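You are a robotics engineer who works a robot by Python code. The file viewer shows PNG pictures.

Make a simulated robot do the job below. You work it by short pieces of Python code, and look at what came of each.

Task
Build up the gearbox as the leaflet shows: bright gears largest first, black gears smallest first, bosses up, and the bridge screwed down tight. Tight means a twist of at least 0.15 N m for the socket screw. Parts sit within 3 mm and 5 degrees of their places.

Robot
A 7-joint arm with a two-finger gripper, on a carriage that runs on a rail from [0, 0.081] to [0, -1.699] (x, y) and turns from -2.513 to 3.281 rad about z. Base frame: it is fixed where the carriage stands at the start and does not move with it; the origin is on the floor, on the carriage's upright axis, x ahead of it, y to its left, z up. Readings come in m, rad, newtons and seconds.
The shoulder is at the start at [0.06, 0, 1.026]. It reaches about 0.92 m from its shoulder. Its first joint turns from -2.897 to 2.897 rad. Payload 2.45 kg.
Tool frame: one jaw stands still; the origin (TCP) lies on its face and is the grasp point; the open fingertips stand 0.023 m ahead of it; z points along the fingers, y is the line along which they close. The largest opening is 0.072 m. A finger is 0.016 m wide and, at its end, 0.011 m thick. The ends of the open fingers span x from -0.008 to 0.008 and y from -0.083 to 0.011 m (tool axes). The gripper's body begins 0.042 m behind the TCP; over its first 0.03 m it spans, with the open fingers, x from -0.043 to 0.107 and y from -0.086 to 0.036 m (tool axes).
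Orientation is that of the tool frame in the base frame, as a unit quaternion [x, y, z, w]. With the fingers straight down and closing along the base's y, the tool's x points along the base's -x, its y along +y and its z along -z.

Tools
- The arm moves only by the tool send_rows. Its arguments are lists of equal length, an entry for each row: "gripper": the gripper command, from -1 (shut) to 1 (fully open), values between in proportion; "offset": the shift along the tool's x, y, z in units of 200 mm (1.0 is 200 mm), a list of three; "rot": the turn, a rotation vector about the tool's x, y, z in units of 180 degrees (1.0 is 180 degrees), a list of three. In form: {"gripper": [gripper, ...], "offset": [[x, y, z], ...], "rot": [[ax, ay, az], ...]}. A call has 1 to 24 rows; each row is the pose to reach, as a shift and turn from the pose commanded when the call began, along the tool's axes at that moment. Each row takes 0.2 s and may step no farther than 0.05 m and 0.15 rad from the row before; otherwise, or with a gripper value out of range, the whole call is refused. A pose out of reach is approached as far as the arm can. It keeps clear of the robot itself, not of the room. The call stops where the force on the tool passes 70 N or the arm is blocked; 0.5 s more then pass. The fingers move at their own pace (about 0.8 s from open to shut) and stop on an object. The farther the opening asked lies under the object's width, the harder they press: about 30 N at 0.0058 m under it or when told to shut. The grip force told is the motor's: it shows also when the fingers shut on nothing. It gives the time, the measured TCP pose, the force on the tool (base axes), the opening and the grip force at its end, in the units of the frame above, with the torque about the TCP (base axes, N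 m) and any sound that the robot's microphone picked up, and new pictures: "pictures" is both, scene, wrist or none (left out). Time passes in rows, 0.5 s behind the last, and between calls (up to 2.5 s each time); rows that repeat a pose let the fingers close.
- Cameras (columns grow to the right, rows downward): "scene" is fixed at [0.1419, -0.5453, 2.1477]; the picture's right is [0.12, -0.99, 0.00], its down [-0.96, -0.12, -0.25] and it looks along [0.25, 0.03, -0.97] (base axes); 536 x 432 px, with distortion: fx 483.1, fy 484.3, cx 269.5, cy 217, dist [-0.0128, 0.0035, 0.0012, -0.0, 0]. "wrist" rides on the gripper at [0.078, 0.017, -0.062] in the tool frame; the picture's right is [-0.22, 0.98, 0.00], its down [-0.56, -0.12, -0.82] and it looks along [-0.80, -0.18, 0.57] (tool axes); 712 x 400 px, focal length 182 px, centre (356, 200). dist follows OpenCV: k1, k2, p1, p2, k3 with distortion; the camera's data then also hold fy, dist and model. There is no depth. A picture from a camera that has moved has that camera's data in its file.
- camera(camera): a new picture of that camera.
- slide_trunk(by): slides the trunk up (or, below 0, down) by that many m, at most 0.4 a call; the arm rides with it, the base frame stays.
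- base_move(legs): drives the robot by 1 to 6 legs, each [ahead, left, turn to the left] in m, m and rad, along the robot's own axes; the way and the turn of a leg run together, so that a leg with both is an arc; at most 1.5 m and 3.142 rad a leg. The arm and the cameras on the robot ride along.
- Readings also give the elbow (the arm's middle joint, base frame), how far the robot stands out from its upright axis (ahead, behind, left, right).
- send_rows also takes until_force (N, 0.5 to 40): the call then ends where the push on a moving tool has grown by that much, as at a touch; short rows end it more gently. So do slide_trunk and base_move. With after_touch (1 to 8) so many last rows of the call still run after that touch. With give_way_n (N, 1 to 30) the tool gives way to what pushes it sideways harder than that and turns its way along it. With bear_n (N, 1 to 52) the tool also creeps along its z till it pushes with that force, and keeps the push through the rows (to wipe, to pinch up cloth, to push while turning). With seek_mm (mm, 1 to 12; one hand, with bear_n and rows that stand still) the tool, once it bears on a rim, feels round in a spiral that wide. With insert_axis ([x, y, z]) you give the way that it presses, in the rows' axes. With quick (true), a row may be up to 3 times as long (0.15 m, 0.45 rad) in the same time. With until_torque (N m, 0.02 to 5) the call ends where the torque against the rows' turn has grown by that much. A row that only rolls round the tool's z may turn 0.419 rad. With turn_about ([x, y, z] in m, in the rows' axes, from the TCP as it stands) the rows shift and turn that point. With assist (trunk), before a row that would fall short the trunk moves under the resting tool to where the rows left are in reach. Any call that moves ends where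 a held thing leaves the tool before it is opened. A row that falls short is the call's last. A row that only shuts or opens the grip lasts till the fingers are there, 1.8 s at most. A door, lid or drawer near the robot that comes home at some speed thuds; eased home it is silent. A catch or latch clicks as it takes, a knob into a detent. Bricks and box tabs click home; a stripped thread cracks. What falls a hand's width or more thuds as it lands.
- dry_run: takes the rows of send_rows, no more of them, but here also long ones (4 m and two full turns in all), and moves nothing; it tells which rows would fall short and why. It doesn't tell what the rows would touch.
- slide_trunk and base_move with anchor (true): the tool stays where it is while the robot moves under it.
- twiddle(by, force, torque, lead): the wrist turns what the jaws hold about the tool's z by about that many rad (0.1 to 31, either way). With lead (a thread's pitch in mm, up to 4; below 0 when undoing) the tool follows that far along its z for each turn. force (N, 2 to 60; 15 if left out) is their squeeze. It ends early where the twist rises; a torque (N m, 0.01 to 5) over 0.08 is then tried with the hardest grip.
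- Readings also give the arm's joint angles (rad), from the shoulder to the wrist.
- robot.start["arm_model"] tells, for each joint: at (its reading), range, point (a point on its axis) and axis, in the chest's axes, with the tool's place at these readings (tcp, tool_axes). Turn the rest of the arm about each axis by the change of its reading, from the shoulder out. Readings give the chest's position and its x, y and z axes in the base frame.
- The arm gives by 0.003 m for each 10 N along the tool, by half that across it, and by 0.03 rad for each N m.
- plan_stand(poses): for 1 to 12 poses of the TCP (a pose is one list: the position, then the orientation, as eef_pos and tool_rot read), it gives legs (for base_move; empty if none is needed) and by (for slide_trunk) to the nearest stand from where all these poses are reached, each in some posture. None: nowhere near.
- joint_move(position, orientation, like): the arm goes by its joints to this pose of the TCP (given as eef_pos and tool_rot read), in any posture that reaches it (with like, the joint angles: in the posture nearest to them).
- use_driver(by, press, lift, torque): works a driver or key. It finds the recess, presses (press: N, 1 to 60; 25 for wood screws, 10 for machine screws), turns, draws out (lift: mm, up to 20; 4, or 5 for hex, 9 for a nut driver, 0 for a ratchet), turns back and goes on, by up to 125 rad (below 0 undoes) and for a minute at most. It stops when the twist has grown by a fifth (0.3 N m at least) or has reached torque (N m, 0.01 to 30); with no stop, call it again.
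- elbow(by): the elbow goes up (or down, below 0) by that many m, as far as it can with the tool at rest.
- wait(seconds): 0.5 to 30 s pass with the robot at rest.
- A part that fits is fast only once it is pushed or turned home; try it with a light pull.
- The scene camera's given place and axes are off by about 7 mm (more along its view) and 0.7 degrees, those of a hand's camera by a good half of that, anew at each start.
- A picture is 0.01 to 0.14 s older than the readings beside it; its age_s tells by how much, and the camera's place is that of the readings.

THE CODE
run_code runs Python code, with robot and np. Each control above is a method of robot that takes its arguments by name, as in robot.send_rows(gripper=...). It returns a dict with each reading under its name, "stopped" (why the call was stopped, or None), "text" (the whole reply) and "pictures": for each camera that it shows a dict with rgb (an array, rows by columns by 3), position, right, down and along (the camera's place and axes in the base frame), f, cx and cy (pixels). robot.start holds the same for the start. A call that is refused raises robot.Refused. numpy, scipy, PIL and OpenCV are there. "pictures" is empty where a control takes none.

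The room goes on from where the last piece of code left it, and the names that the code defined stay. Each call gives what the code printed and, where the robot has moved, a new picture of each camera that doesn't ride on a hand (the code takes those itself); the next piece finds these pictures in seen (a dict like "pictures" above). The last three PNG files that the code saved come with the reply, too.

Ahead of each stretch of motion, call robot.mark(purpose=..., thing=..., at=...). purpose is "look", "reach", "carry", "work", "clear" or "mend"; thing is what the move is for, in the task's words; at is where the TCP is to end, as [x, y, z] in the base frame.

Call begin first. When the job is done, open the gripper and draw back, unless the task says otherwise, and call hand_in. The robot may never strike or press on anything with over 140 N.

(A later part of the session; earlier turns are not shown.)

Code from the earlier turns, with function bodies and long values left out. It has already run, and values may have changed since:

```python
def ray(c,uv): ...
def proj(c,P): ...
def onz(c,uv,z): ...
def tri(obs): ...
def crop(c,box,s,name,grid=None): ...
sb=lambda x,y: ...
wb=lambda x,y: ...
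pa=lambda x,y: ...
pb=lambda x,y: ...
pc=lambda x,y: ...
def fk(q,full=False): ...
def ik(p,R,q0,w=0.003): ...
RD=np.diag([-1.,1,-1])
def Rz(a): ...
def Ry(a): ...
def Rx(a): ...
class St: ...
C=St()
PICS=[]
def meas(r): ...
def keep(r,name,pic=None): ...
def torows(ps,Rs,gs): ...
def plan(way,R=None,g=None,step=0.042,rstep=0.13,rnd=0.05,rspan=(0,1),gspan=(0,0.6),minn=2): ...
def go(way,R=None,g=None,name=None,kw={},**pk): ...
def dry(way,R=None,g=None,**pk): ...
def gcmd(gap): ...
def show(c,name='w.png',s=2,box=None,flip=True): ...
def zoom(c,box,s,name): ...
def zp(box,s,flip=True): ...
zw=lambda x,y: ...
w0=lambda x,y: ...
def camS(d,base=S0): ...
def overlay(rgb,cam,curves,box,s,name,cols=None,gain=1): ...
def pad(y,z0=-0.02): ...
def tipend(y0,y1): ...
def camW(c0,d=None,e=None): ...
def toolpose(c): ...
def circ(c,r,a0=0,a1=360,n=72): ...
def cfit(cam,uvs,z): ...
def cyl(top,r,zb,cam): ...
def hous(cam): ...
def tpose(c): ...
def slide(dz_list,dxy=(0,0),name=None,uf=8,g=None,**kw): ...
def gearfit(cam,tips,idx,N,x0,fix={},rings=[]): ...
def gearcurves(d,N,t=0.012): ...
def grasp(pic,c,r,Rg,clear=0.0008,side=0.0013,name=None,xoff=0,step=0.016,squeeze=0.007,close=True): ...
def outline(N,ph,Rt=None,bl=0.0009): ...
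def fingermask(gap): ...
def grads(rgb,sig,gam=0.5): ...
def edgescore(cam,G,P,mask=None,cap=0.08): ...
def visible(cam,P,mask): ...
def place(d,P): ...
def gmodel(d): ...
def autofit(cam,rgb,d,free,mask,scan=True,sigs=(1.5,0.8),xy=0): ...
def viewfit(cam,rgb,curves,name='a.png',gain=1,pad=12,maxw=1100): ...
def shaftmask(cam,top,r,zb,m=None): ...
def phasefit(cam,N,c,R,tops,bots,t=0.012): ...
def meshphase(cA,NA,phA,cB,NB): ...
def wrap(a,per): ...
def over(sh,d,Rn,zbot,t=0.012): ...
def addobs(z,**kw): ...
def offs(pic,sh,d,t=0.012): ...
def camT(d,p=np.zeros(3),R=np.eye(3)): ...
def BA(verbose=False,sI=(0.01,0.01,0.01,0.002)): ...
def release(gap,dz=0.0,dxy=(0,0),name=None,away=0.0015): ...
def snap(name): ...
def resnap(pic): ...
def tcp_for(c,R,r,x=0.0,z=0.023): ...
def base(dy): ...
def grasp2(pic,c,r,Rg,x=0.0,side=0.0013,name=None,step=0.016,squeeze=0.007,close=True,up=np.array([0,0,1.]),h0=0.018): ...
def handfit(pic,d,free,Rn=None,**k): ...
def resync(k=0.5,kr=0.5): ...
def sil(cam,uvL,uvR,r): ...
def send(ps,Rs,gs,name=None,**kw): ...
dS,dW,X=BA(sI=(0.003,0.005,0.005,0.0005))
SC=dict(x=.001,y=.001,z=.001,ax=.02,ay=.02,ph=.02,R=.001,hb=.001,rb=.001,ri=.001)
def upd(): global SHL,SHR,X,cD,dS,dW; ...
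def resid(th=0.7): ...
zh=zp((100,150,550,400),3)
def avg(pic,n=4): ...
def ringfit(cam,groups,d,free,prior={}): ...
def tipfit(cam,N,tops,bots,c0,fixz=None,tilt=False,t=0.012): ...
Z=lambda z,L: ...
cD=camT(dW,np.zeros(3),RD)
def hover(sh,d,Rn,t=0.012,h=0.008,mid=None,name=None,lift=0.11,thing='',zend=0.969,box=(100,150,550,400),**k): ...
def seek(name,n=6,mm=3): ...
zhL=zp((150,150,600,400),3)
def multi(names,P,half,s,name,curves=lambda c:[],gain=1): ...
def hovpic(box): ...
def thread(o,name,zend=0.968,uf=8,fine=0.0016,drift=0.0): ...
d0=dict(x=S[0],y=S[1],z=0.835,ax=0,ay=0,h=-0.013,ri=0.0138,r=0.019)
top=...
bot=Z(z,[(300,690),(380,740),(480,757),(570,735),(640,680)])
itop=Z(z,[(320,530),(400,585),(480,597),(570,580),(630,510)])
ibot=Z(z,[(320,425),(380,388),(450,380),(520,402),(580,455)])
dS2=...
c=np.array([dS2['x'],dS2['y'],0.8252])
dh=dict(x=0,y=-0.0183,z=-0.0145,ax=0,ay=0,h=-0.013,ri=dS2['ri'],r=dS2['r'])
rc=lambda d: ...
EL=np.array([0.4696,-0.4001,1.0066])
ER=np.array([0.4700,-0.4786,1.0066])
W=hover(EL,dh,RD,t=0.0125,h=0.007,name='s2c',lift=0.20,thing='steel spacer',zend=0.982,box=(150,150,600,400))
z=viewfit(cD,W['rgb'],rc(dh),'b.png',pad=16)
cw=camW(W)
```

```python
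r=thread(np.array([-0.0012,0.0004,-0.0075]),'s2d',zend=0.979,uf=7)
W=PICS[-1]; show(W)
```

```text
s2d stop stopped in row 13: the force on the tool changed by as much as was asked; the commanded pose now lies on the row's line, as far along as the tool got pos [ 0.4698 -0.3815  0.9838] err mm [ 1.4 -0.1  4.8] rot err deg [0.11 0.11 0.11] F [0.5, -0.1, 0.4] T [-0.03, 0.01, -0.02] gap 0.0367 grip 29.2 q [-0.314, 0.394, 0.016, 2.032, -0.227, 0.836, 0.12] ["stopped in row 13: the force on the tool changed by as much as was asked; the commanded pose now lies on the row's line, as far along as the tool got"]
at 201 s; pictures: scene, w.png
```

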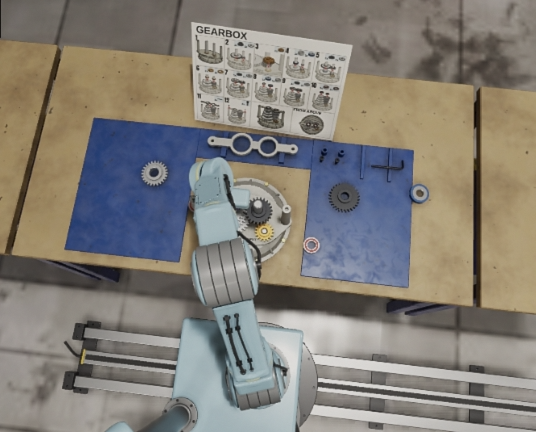

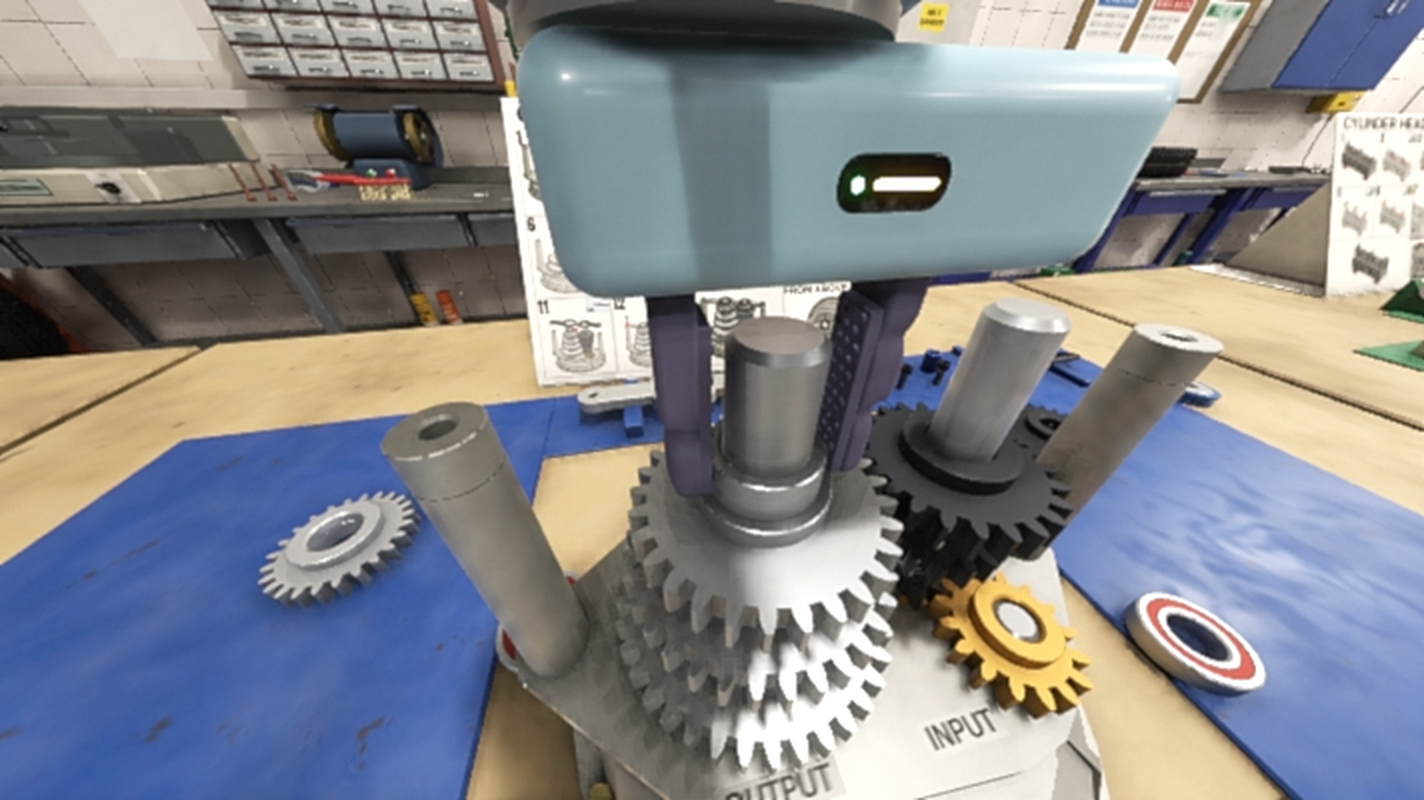

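```python
robot.mark(purpose='clear',thing='steel spacer',at=[0.469,-0.379,1.06])
r=release(0.048,name='s2e',away=0.003)
S=X['blueR'].copy()
tg=np.array([S[0]-0.002,S[1]+0.0285,0.897])
robot.mark(purpose='reach',thing='blue collar',at=[0.604,-0.899,0.852])
r=go([C.p+[0,0,0.085],[0.52,-0.62,1.06],tg+[0,-0.004,0.05],tg],Rx(4)@RD,gcmd(0.065),name='c2a',rnd=0.05,gspan=(0.3,0.8))
W=PICS[-1]; avg(W,3); show(W); cw=camW(W)
d0=dict(x=S[0],y=S[1],z=0.836,ax=0.08,ay=0,h=-0.012,ri=0.0115,r=0.027)
z=viewfit(cw,W['rgb'],[place(d0,circ([0,0,0],d0['r']))],'a.png',pad=22)
zoom(PICS[-2],(300,150,520,300),4,'b.png')
```

```text
s2e stop None pos [ 0.4688 -0.3787  0.9834] err mm [ 0.4 -0.3 -0.4] rot err deg [0.11 0.11 0.11] F [0.2, 0.5, -0.6] T [-0.07, 0.0, 0.0] gap 0.0481 grip 0.0 q [-0.321, 0.396, 0.017, 2.03, -0.227, 0.836, 0.129] []
[]
c2a stop None pos [ 0.6001 -0.9018  0.8962] err mm [-1.8 -2.4 -0.8] rot err deg [ 0.13  0.46 -0.1 ] F [0.2, 0.3, 0.0] T [-0.01, 0.0, 0.0] gap 0.0645 grip 0.2 q [0.592, 1.026, -0.084, 1.061, -0.223, 1.304, -1.059] []
a.png (336, 210, 449, 313) 8
at 206 s; pictures: scene, w.png, a.png, b.png
```

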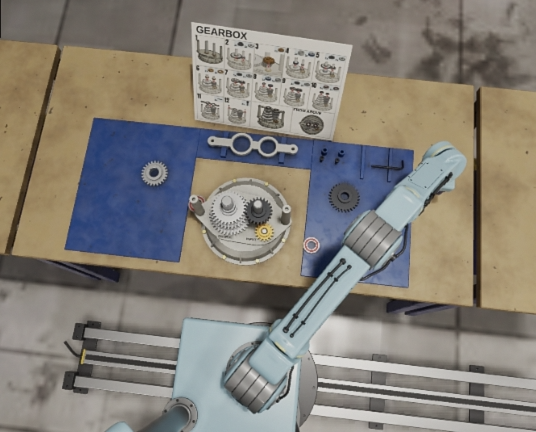

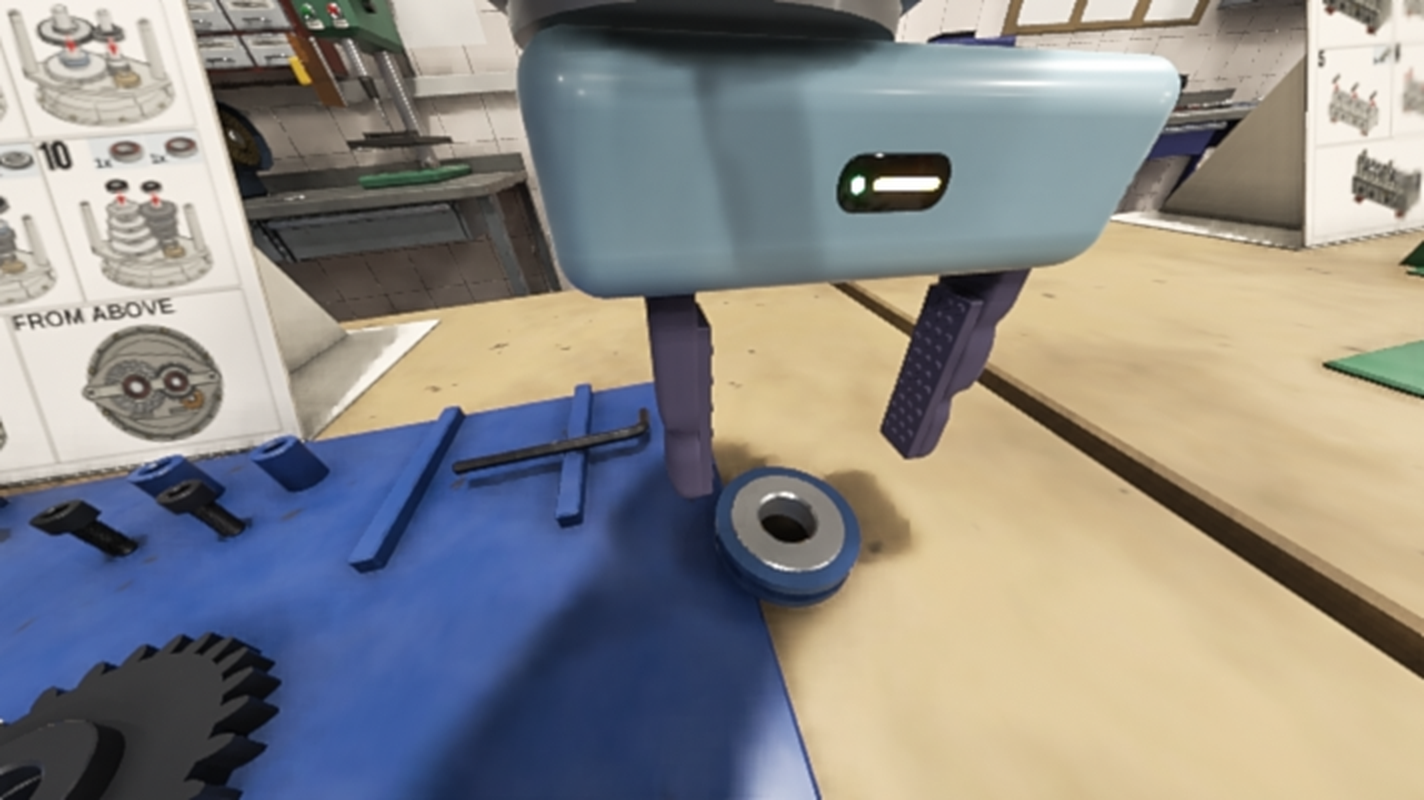

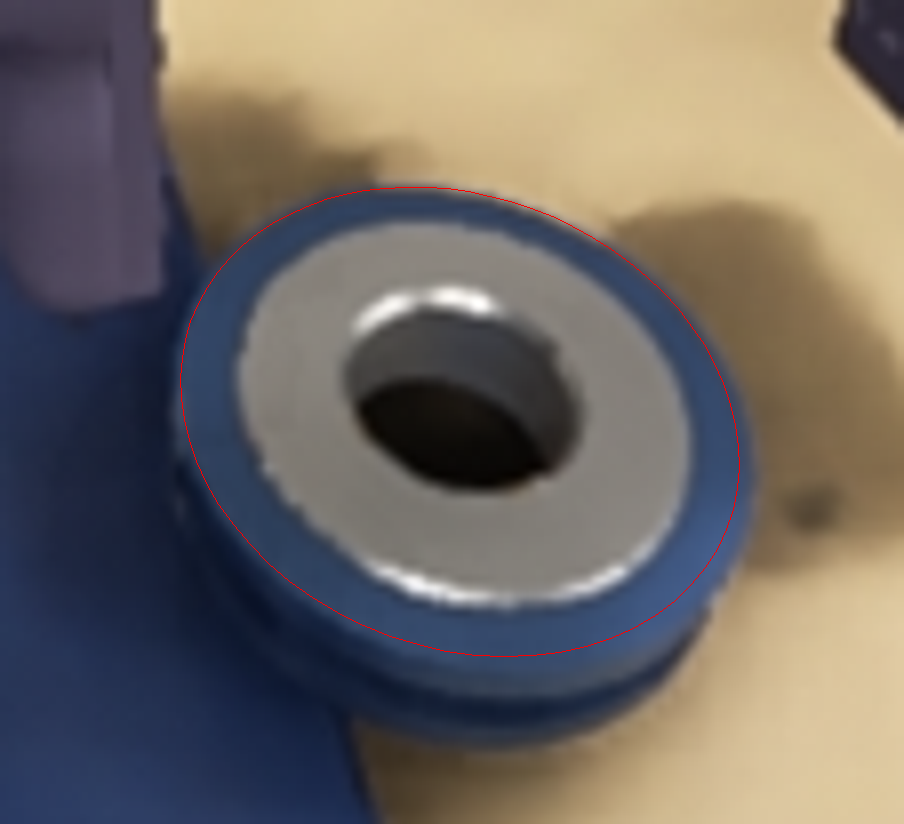

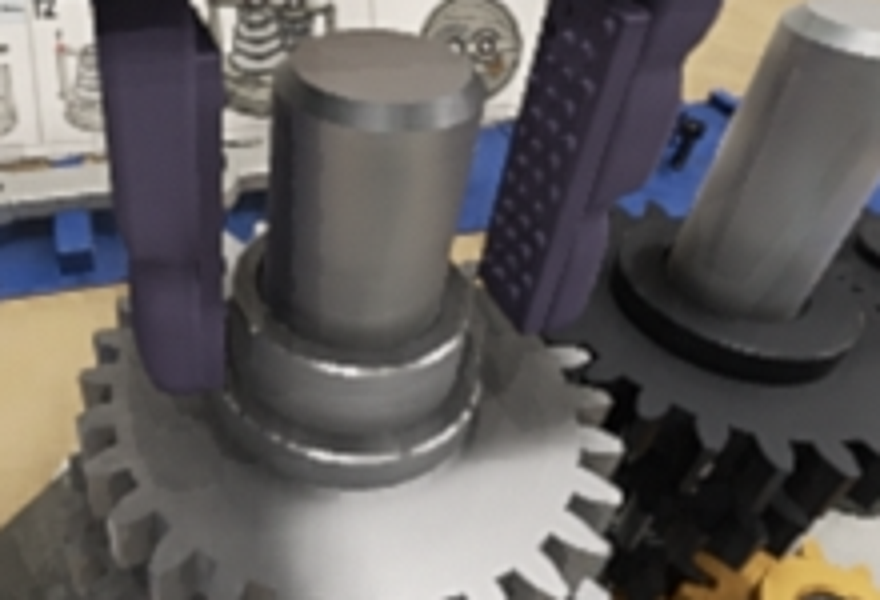

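```python
grey=Z(z,[(238,380),(255,305),(320,243),(420,220),(520,238),(610,288),(672,360),(692,440),(675,520),(620,582),(520,607),(420,597),(340,555),(275,480)])
top=Z(z,[(176,400),(195,295),(270,218),(390,184),(500,198),(610,243),(700,322),(750,420),(752,500)])
bot=Z(z,[(370,730),(440,750),(520,752),(600,730),(670,675)])
itop=Z(z,[(360,415),(400,465),(470,492),(540,480),(580,430)]); ibot=Z(z,[(370,393),(420,378),(480,392),(530,430)])
d0.update(r2=0.0215,h1=-0.0005)
SC.update(r2=.001,h1=.001)
dC2=ringfit(cw,[('r2',0,grey),('r','h1',top),('r','h',bot),('ri',0,itop),('ri','h',ibot)],d0,['x','y','z','ax','ay','h','ri','r','r2','h1'],prior=dict(z=(0.836,0.0007),h1=(-0.0008,0.0005),r=(0.0275,0.001)))
z=viewfit(cw,W['rgb'],rc(dC2)+[place(dC2,circ([0,0,0],dC2['r2']))],'a.png',pad=12)
```

```text
{'x': 0.6033, 'y': -0.9285, 'z': 0.8361, 'ax': 0.1013, 'ay': -0.028, 'h': -0.0138, 'ri': 0.0112, 'r': 0.0281, 'r2': 0.0221, 'h1': -0.0007} sd [0.0005 0.0002 0.0007 0.01   0.0107 0.0004 0.0002 0.0002 0.0002 0.0003] rms px 0.27
a.png (345, 219, 442, 315) 9
at 206 s; pictures: a.png
```

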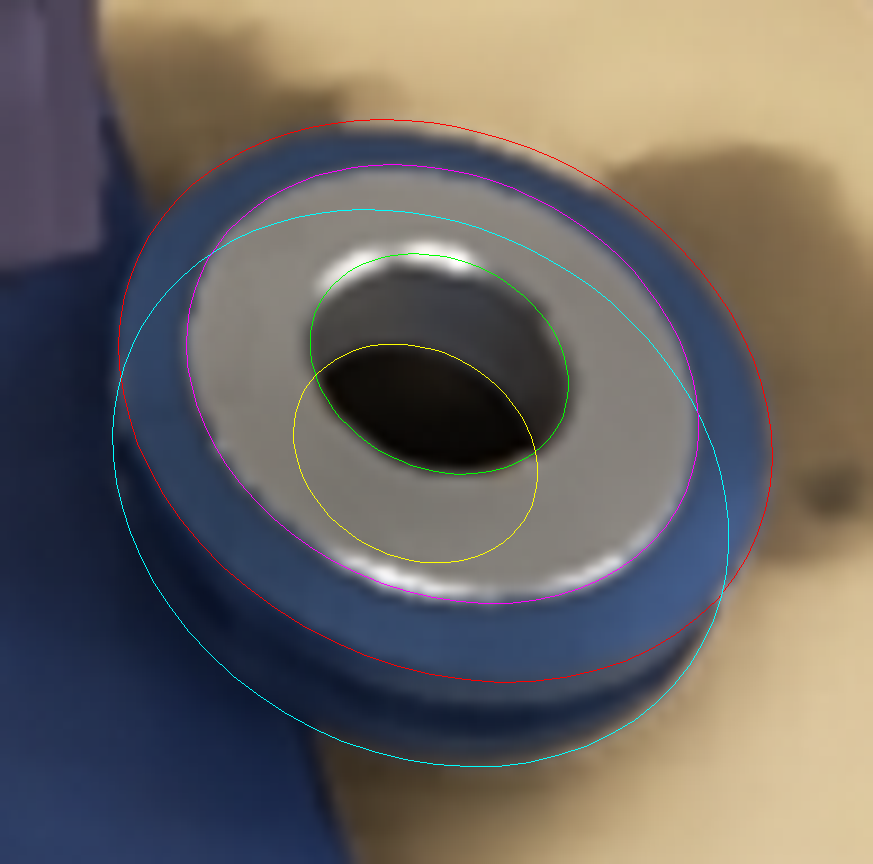

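```python
Rg=Rx(5)@RD; nrm=Rx(5)@np.array([0,0,1.])
c=np.array([0.6028,-0.9284,0.837])-nrm*0.0092
r=grasp2(W,c,0.028,Rg,name='c2b',side=0.0017,squeeze=0.009)
W=PICS[-1]; avg(W,3)
dh=dict(x=0,y=-0.027,z=-0.0138,ax=0,ay=0,h=-0.013,ri=0.0112,r=0.028,r2=0.022,h1=-0.0007)
z=viewfit(cD,W['rgb'],rc(dh)+[place(dh,circ([0,0,0],dh['r2']))],'a.png',pad=12)
```

```text
c2b stop None pos [ 0.6028 -0.9002  0.8537] err mm [-1.1 -0.7 -0.2] rot err deg [ 0.16  0.   -0.11] F [1.0, -0.3, -0.1] T [0.06, 0.01, 0.0] gap 0.0542 grip 29.5 q [0.604, 1.094, -0.065, 1.054, -0.192, 1.237, -1.049] []
a.png (339, 182, 455, 283) 8
at 208 s; pictures: scene, a.png
```

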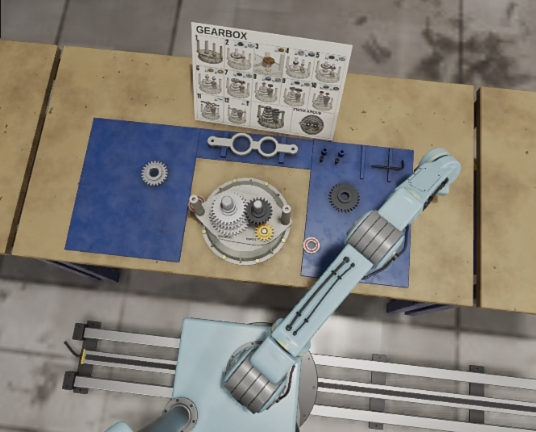

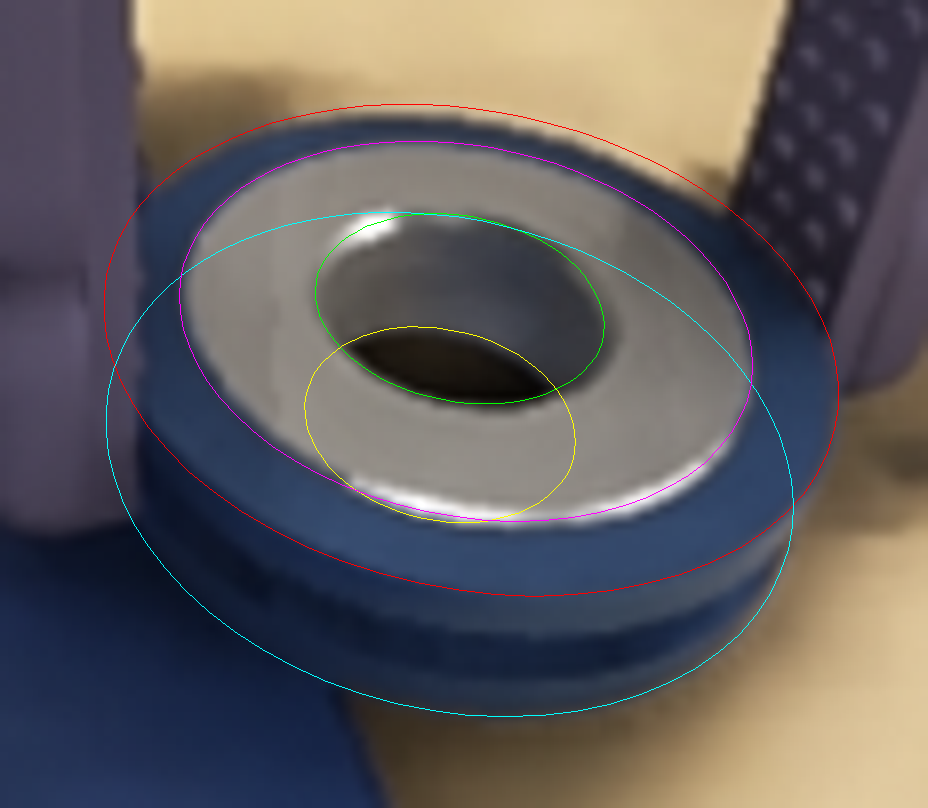

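```python
dh.update(x=-0.0001,y=-0.0274,z=-0.0141)
W=hover(ER,dh,RD,t=0.0125,h=0.007,name='c2c',lift=0.13,mid=[0.52,-0.64,1.065],thing='blue collar',zend=0.983,rspan=(0.15,0.7))
z=viewfit(cD,W['rgb'],[place(dh,circ([0,0,0],dh['r2']))],'b.png',pad=24)
```

```text
c2c stop None pos [ 0.4712 -0.4501  1.0409] err mm [1.1 1.1 0.7] rot err deg [-0.   -0.11 -0.11] F [0.2, 0.3, -1.7] T [0.04, 0.0, 0.03] gap 0.0542 grip 29.8 q [-0.162, 0.272, 0.009, 2.012, -0.269, 1.0, -0.087] []
b.png (337, 175, 457, 271) 9
at 212 s; pictures: scene, a.png, b.png
```

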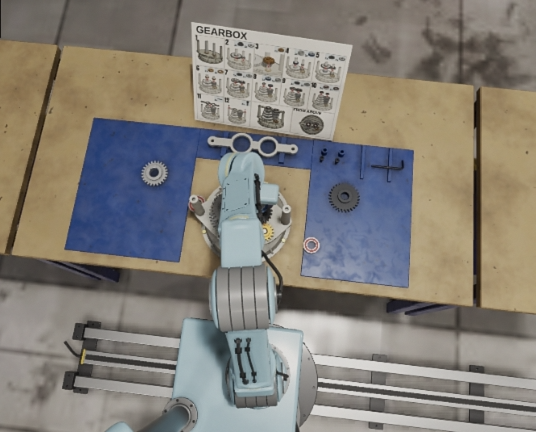

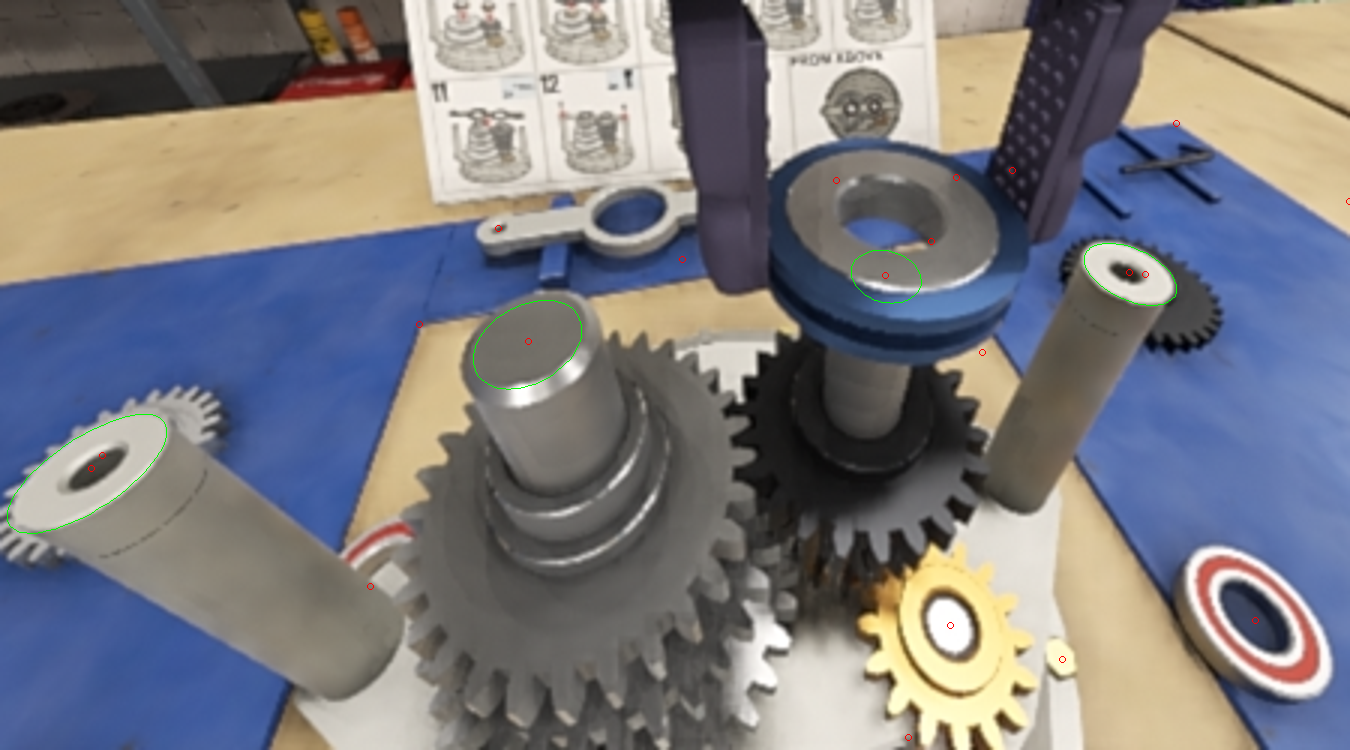

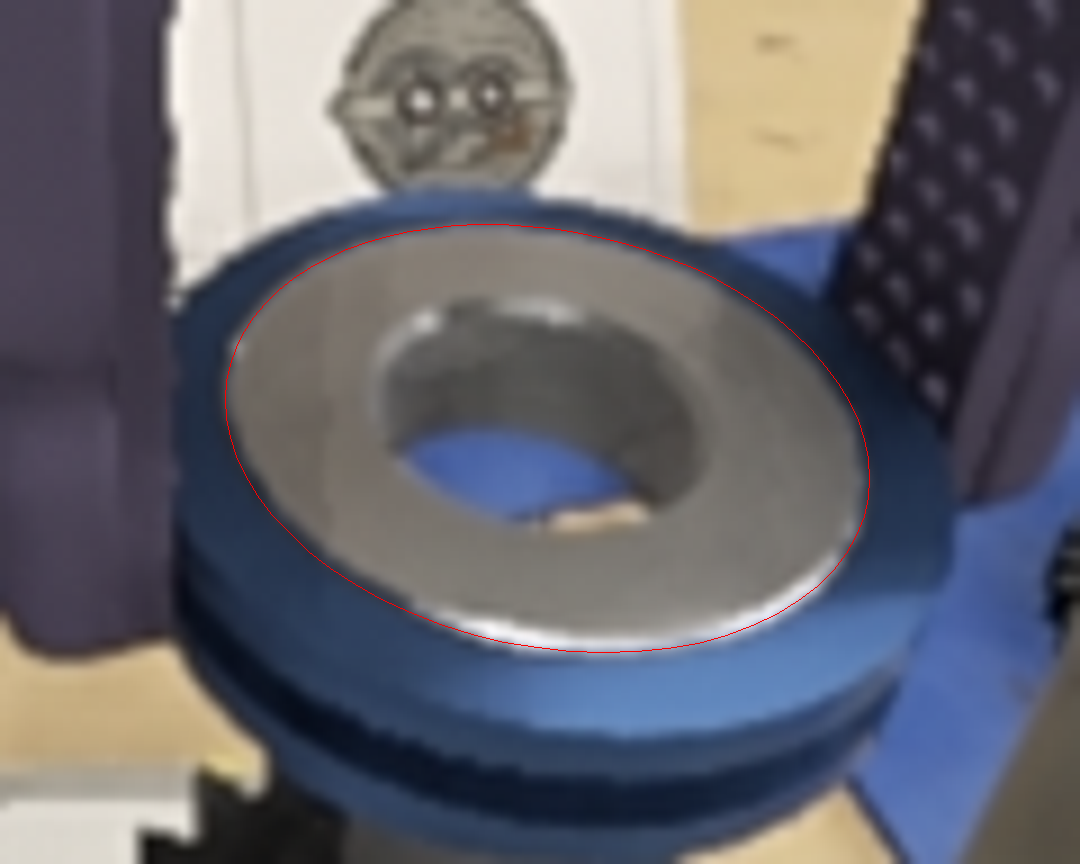

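```python
addobs(zh,postL=(96,470),postR=(1128,273),shL=(528,343),pin=(950,626),redR=(1253,621),bolt4=(1062,660),brL=(499,229),matL_in=(418,324))
upd(); o=offs(W,ER,dh,t=0.0125); print(C.p,tpose(W)[0])
```

```text
scene [-0.0008 -0.0054  0.0125  0.0036  0.0033 -0.0113] -0.0001695923269624591 wrist [ 0.0012 -0.0008 -0.0009 -0.0049  0.001  -0.0096 -0.0003  0.0009 -0.0021 -0.0001  0.001 ] [0.0005 0.0004 0.0006 0.0012 0.0019 0.001  0.0018 0.0029 0.0037 0.0004] rms 0.744922784509617 cost 146.4390960620857
{'shR': array([ 0.4701, -0.4792,  1.0063]), 'shL': array([ 0.4688, -0.4005,  1.0068]), 'postL': array([ 0.4696, -0.3147,  0.9907]), 'postR': array([ 0.4698, -0.5516,  0.9903])} [ 0.4694 -0.4008  1.0066] [ 0.4695 -0.4788  1.0066]
part underside [ 0.4703 -0.4778  1.0147] shaft [ 0.47   -0.4786  1.0066] shift mm [-0.3 -0.8 -8.1] e [-0.0001 -0.0001  0.0006 -0.0002  0.0001  0.0001]
[ 0.4701 -0.4512  1.0402] [ 0.4703 -0.4504  1.0413]
at 212 s; pictures: none, as the robot has not moved
```

```python
r=thread(np.array([-0.0001,-0.0001,-0.0078]),'c2d',zend=0.979,uf=7)
W=PICS[-1]; show(W)
```

```text
c2d stop stopped in row 13: the force on the tool changed by as much as was asked; the commanded pose now lies on the row's line, as far along as the tool got pos [ 0.4703 -0.4516  0.9822] err mm [ 0.3 -0.3  3.2] rot err deg [ 0.11 -0.11 -0.  ] F [0.9, -0.4, -1.9] T [0.07, 0.02, 0.01] gap 0.054 grip 29.5 q [-0.161, 0.365, 0.009, 2.089, -0.211, 0.799, -0.031] ["stopped in row 13: the force on the tool changed by as much as was asked; the commanded pose now lies on the row's line, as far along as the tool got"]
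at 216 s; pictures: scene, w.png
```

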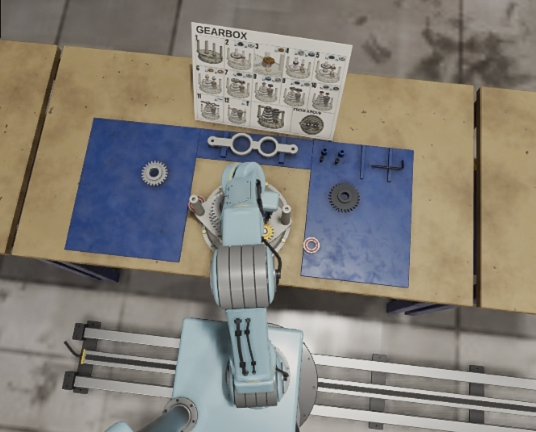

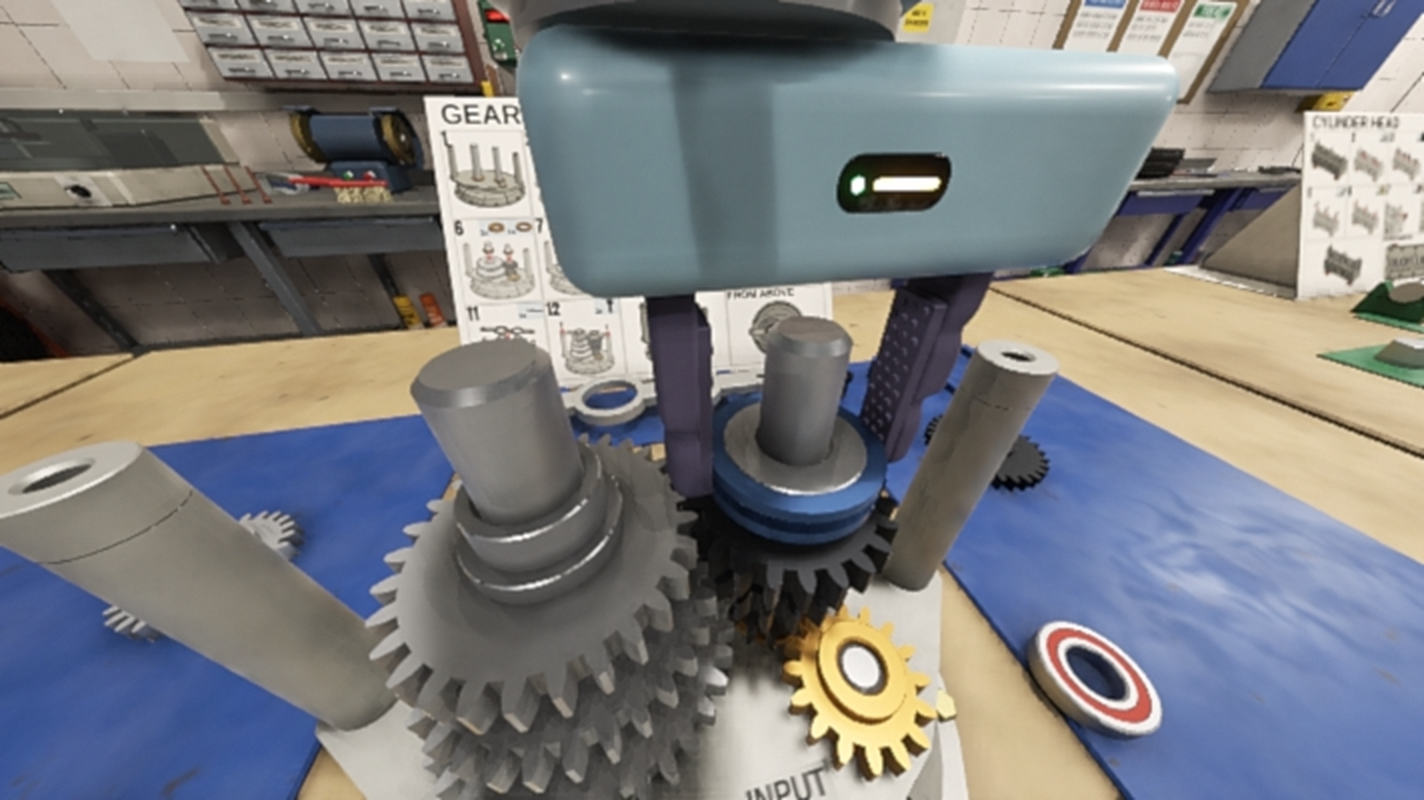

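```python
robot.mark(purpose='clear',thing='blue collar',at=[0.470,-0.448,1.06])
r=release(0.063,name='c2e',away=0.003)
S=X['K4'].copy()
tg=np.array([S[0]-0.002,S[1]+0.023,0.904])
robot.mark(purpose='reach',thing='fourth black gear',at=[0.568,-0.692,0.862])
r=go([C.p+[0,0,0.08],[0.545,-0.63,1.04],tg+[0,0,0.05],tg],RD,gcmd(0.050),name='k4a',rnd=0.04,gspan=(0.35,0.8))
W=PICS[-1]; avg(W,3); show(W); cw=camW(W)
z=viewfit(cw,W['rgb'],[circ([S[0],S[1],0.838],0.047)],'a.png',gain=2.2,pad=14)
zoom(PICS[-2],(200,150,520,330),3,'b.png')
```

```text
c2e stop None pos [ 0.4709 -0.4495  0.9845] err mm [ 0.9 -1.2  2.3] rot err deg [ 0.11 -0.11 -0.  ] F [0.4, 0.3, 0.3] T [0.02, -0.02, -0.01] gap 0.0631 grip 0.0 q [-0.166, 0.363, 0.009, 2.087, -0.213, 0.803, -0.026] []
[]
k4a stop None pos [ 0.5659 -0.6905  0.9039] err mm [-0.6 -0.8 -0.1] rot err deg [-0.11  0.34  0.11] F [-0.4, 0.6, 0.0] T [-0.01, 0.01, 0.0] gap 0.0505 grip 0.0 q [0.284, 0.714, -0.059, 1.723, -0.162, 0.827, -0.583] []
a.png (307, 211, 457, 350) 6
at 220 s; pictures: scene, w.png, a.png, b.png
```

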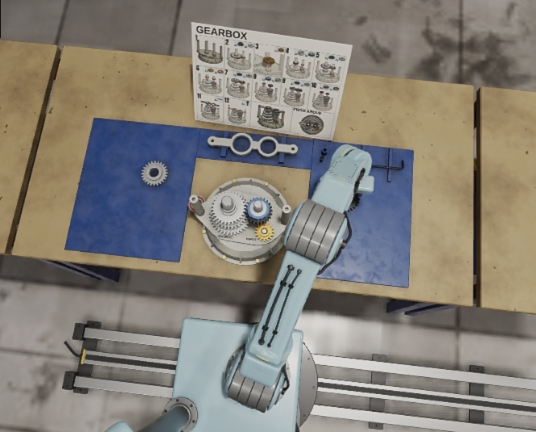

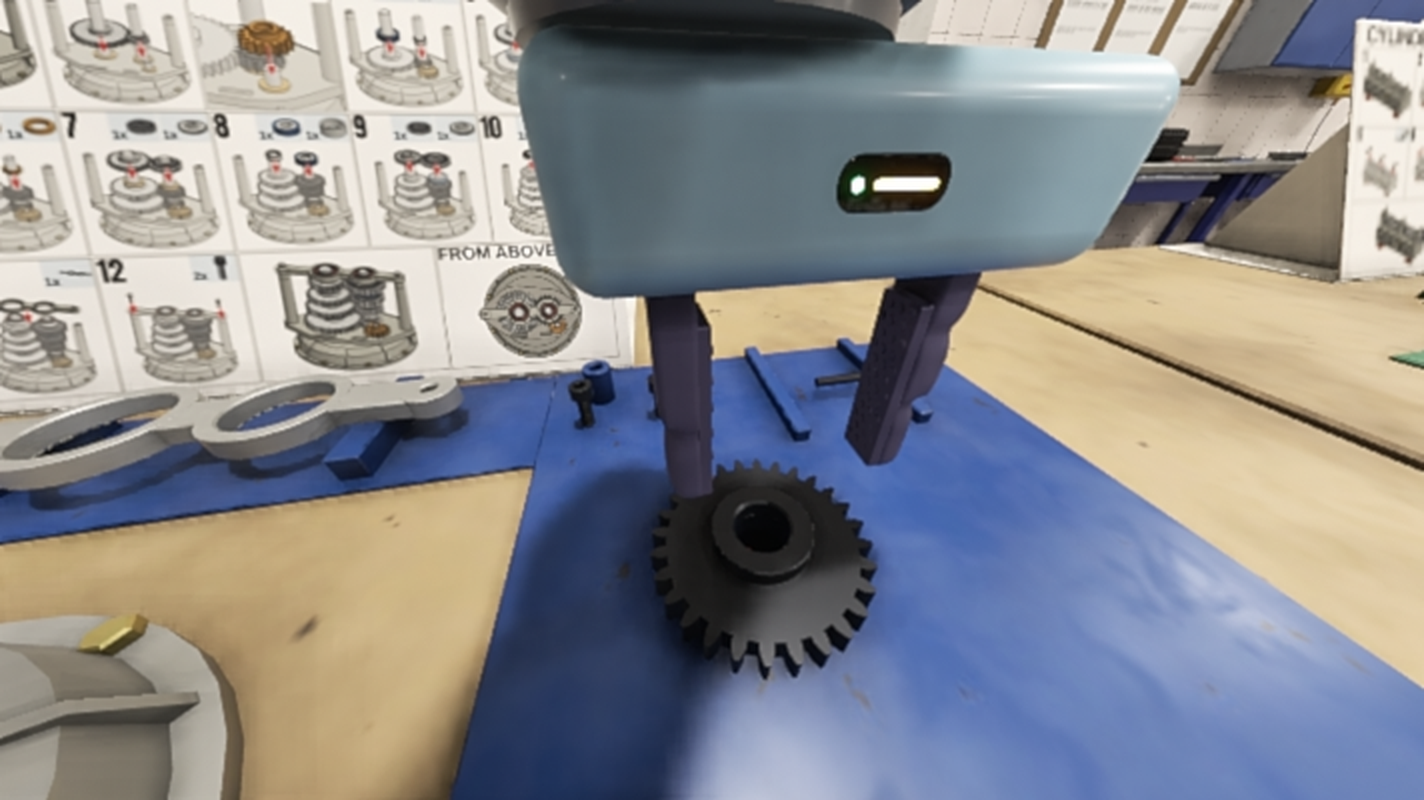

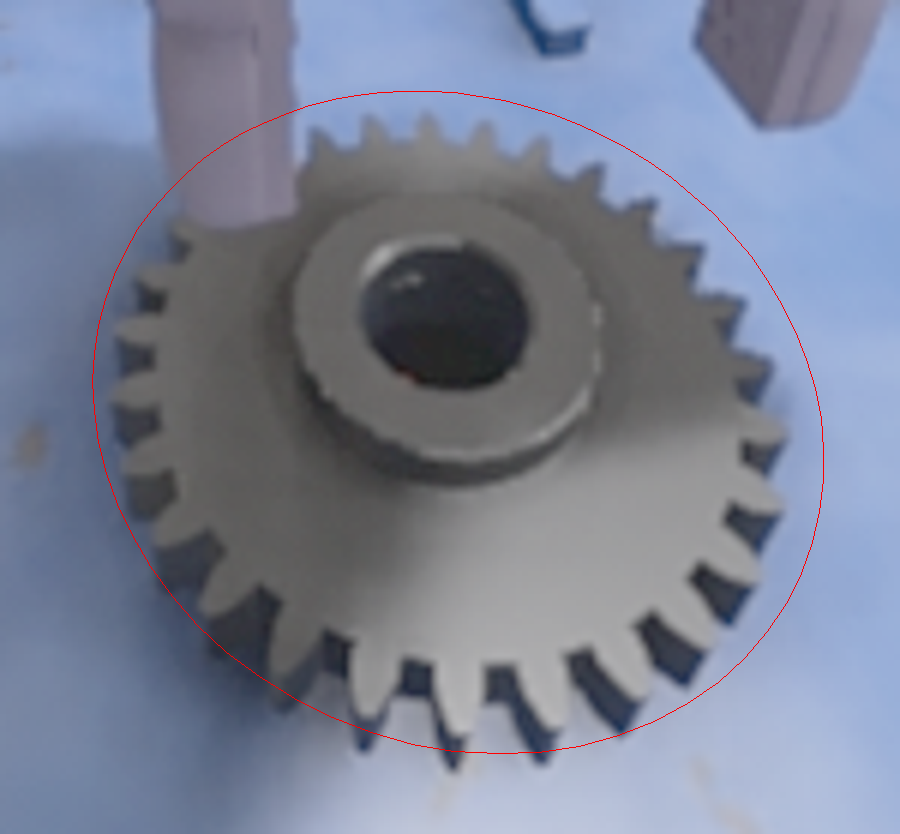

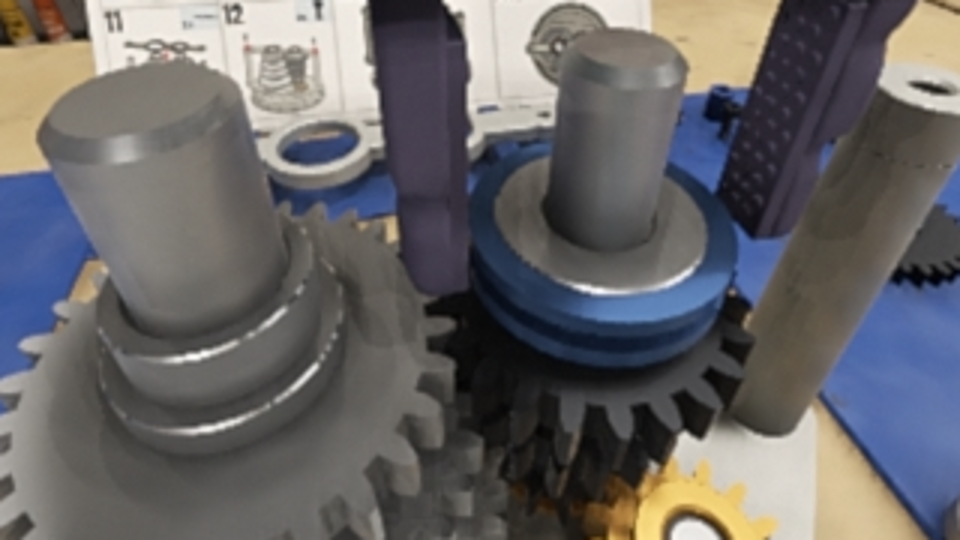

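```python
tops=Z(z,[(313,128),(368,113),(427,111),(488,120),(547,137),(604,163),(658,199),(706,245),(747,300),(775,363),(788,434),(783,505),(757,577),(710,643),(641,696),(556,728),(461,734),(368,718),(280,675),(205,612),(155,543),(120,466),(108,393),(112,328),(135,270),(172,222)])
for N in (27,28,29): dk=tipfit(cw,N,tops,[],[0.568,-0.712,0.838])
dK4=tipfit(cw,28,tops,[],[0.568,-0.712,0.838]); dK4.update(rb=0.0203,hb=0.007,ri=0.0115)
z=viewfit(cw,W['rgb'],gmodel(dK4),'a.png',gain=2.0,pad=10)
zoom(W,(0,50,330,230),4,'b.png')
```

```text
{'x': 0.5649, 'y': -0.7111, 'z': 0.8392, 'ph': 0.0613, 'ax': -0.0, 'ay': -0.0, 'N': 27.0, 'R': 0.0426} rms 1.77
{'x': 0.568, 'y': -0.7116, 'z': 0.8365, 'ph': -0.0467, 'ax': -0.0, 'ay': -0.0, 'N': 28.0, 'R': 0.0441} rms 0.34
{'x': 0.5712, 'y': -0.7119, 'z': 0.8338, 'ph': 0.0753, 'ax': 0.0, 'ay': -0.0, 'N': 29.0, 'R': 0.0456} rms 1.49
{'x': 0.568, 'y': -0.7116, 'z': 0.8365, 'ph': -0.0467, 'ax': -0.0, 'ay': -0.0, 'N': 28.0, 'R': 0.0441} rms 0.34
a.png (314, 219, 448, 342) 7
at 220 s; pictures: a.png, b.png
```

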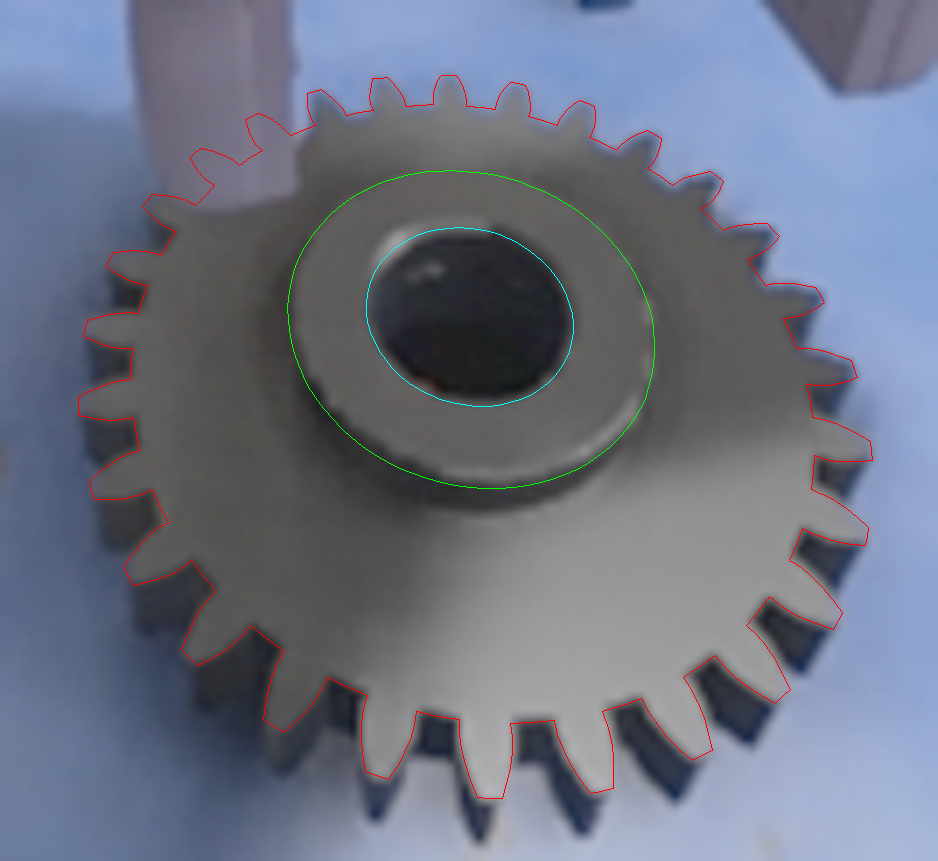

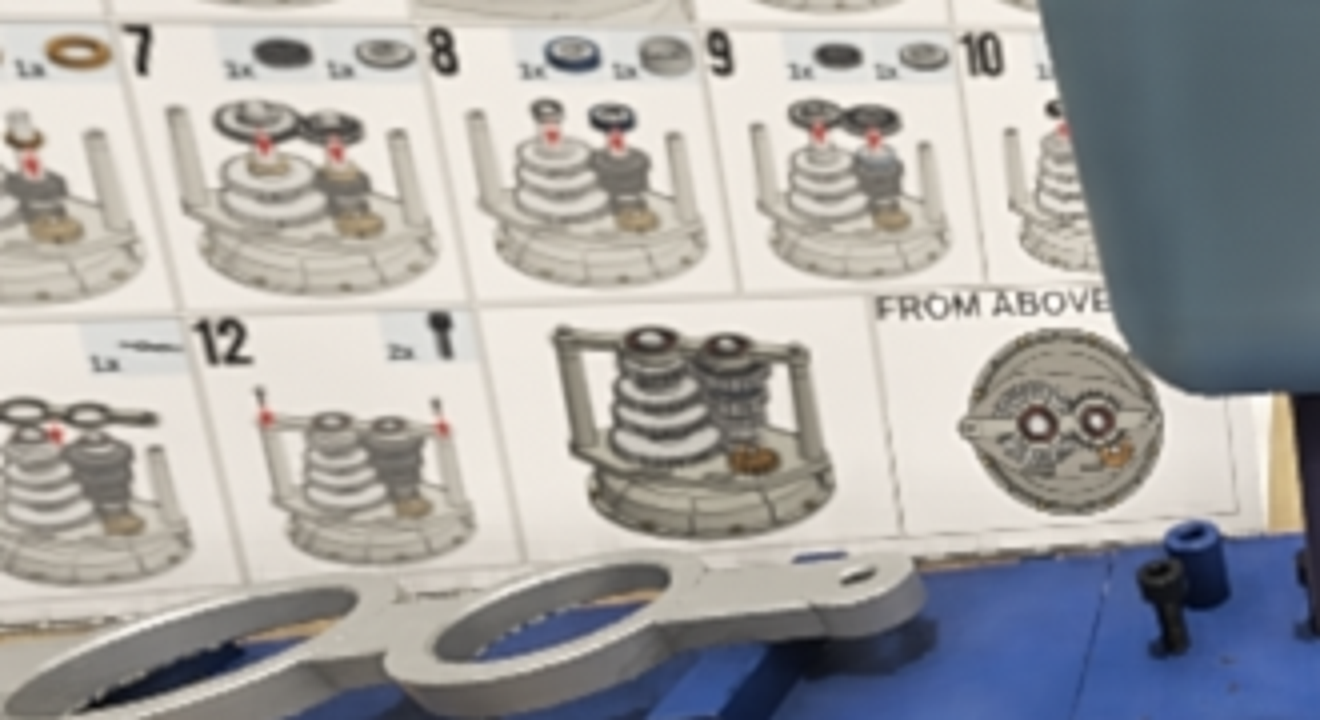

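```python
c=np.array([0.5674,-0.7116,0.8388])
r=grasp2(W,c,0.0203,RD,name='k4b',side=0.0015)
W=PICS[-1]; avg(W,3)
d0=dict(x=0,y=-0.0196,z=-0.0252,N=28,ph=dK4['ph'],rb=0.0203,hb=0.007,ri=0.0115,R=0.0441,ax=0,ay=0)
z=viewfit(cD,W['rgb'],gmodel(d0),'a.png',gain=2.0,pad=12)
```

```text
k4b stop None pos [ 0.5665 -0.6906  0.8637] err mm [-1.3 -0.6  1.6] rot err deg [0.11 0.46 0.  ] F [-1.9, 0.5, 0.3] T [-0.09, 0.03, -0.01] gap 0.0388 grip 29.1 q [0.293, 0.787, -0.049, 1.728, -0.131, 0.74, -0.562] []
a.png (303, 184, 468, 315) 6
at 222 s; pictures: scene, a.png
```

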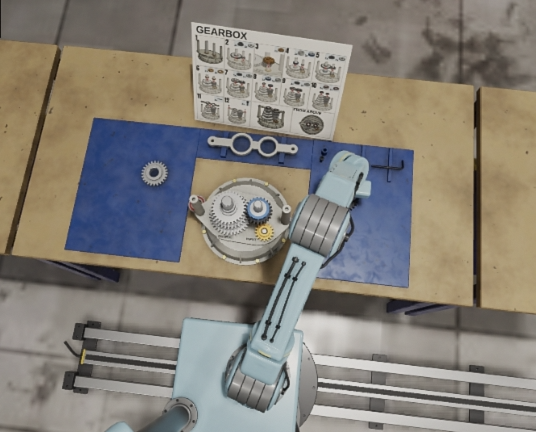

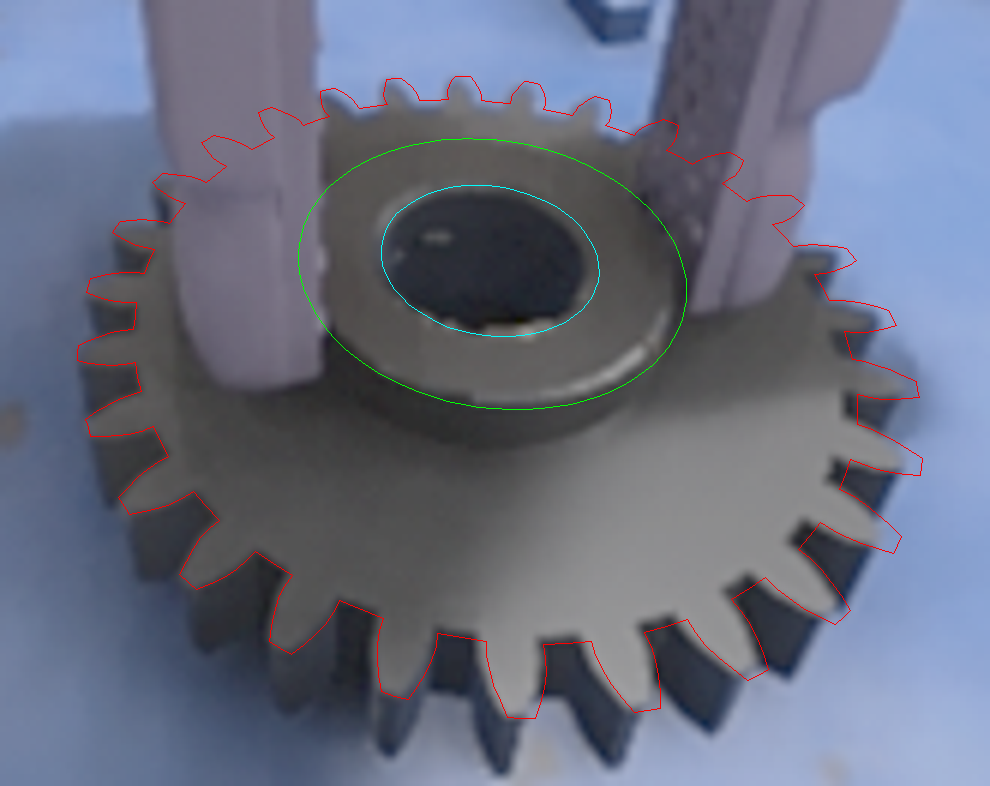

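```python
tops=Z(z,[(392,83),(460,80),(527,85),(598,99),(838,256),(878,318),(902,385),(903,462),(882,540),(826,612),(741,672),(636,708),(513,714),(388,696),(280,650),(188,582),(124,508),(88,430),(78,355),(88,288),(113,232),(155,182)])
dh=tipfit(cD,28,tops,[],[0,-0.0195,-0.0265],tilt=True); dh2=tipfit(cD,28,tops,[],[0,-0.0195,-0.0265])
dh.update(rb=0.0203,hb=0.007,ri=0.0115)
z=viewfit(cD,W['rgb'],gmodel(dh),'a.png',gain=2.0,pad=12)
```

```text
{'x': 0.0014, 'y': -0.0194, 'z': -0.0269, 'ph': -0.0436, 'ax': -0.0072, 'ay': -0.0087, 'N': 28.0, 'R': 0.0441} rms 0.28
{'x': 0.0012, 'y': -0.0194, 'z': -0.0268, 'ph': -0.0425, 'ax': -0.0, 'ay': -0.0, 'N': 28.0, 'R': 0.0441} rms 0.35
a.png (303, 184, 465, 314) 6
at 222 s; pictures: a.png
```

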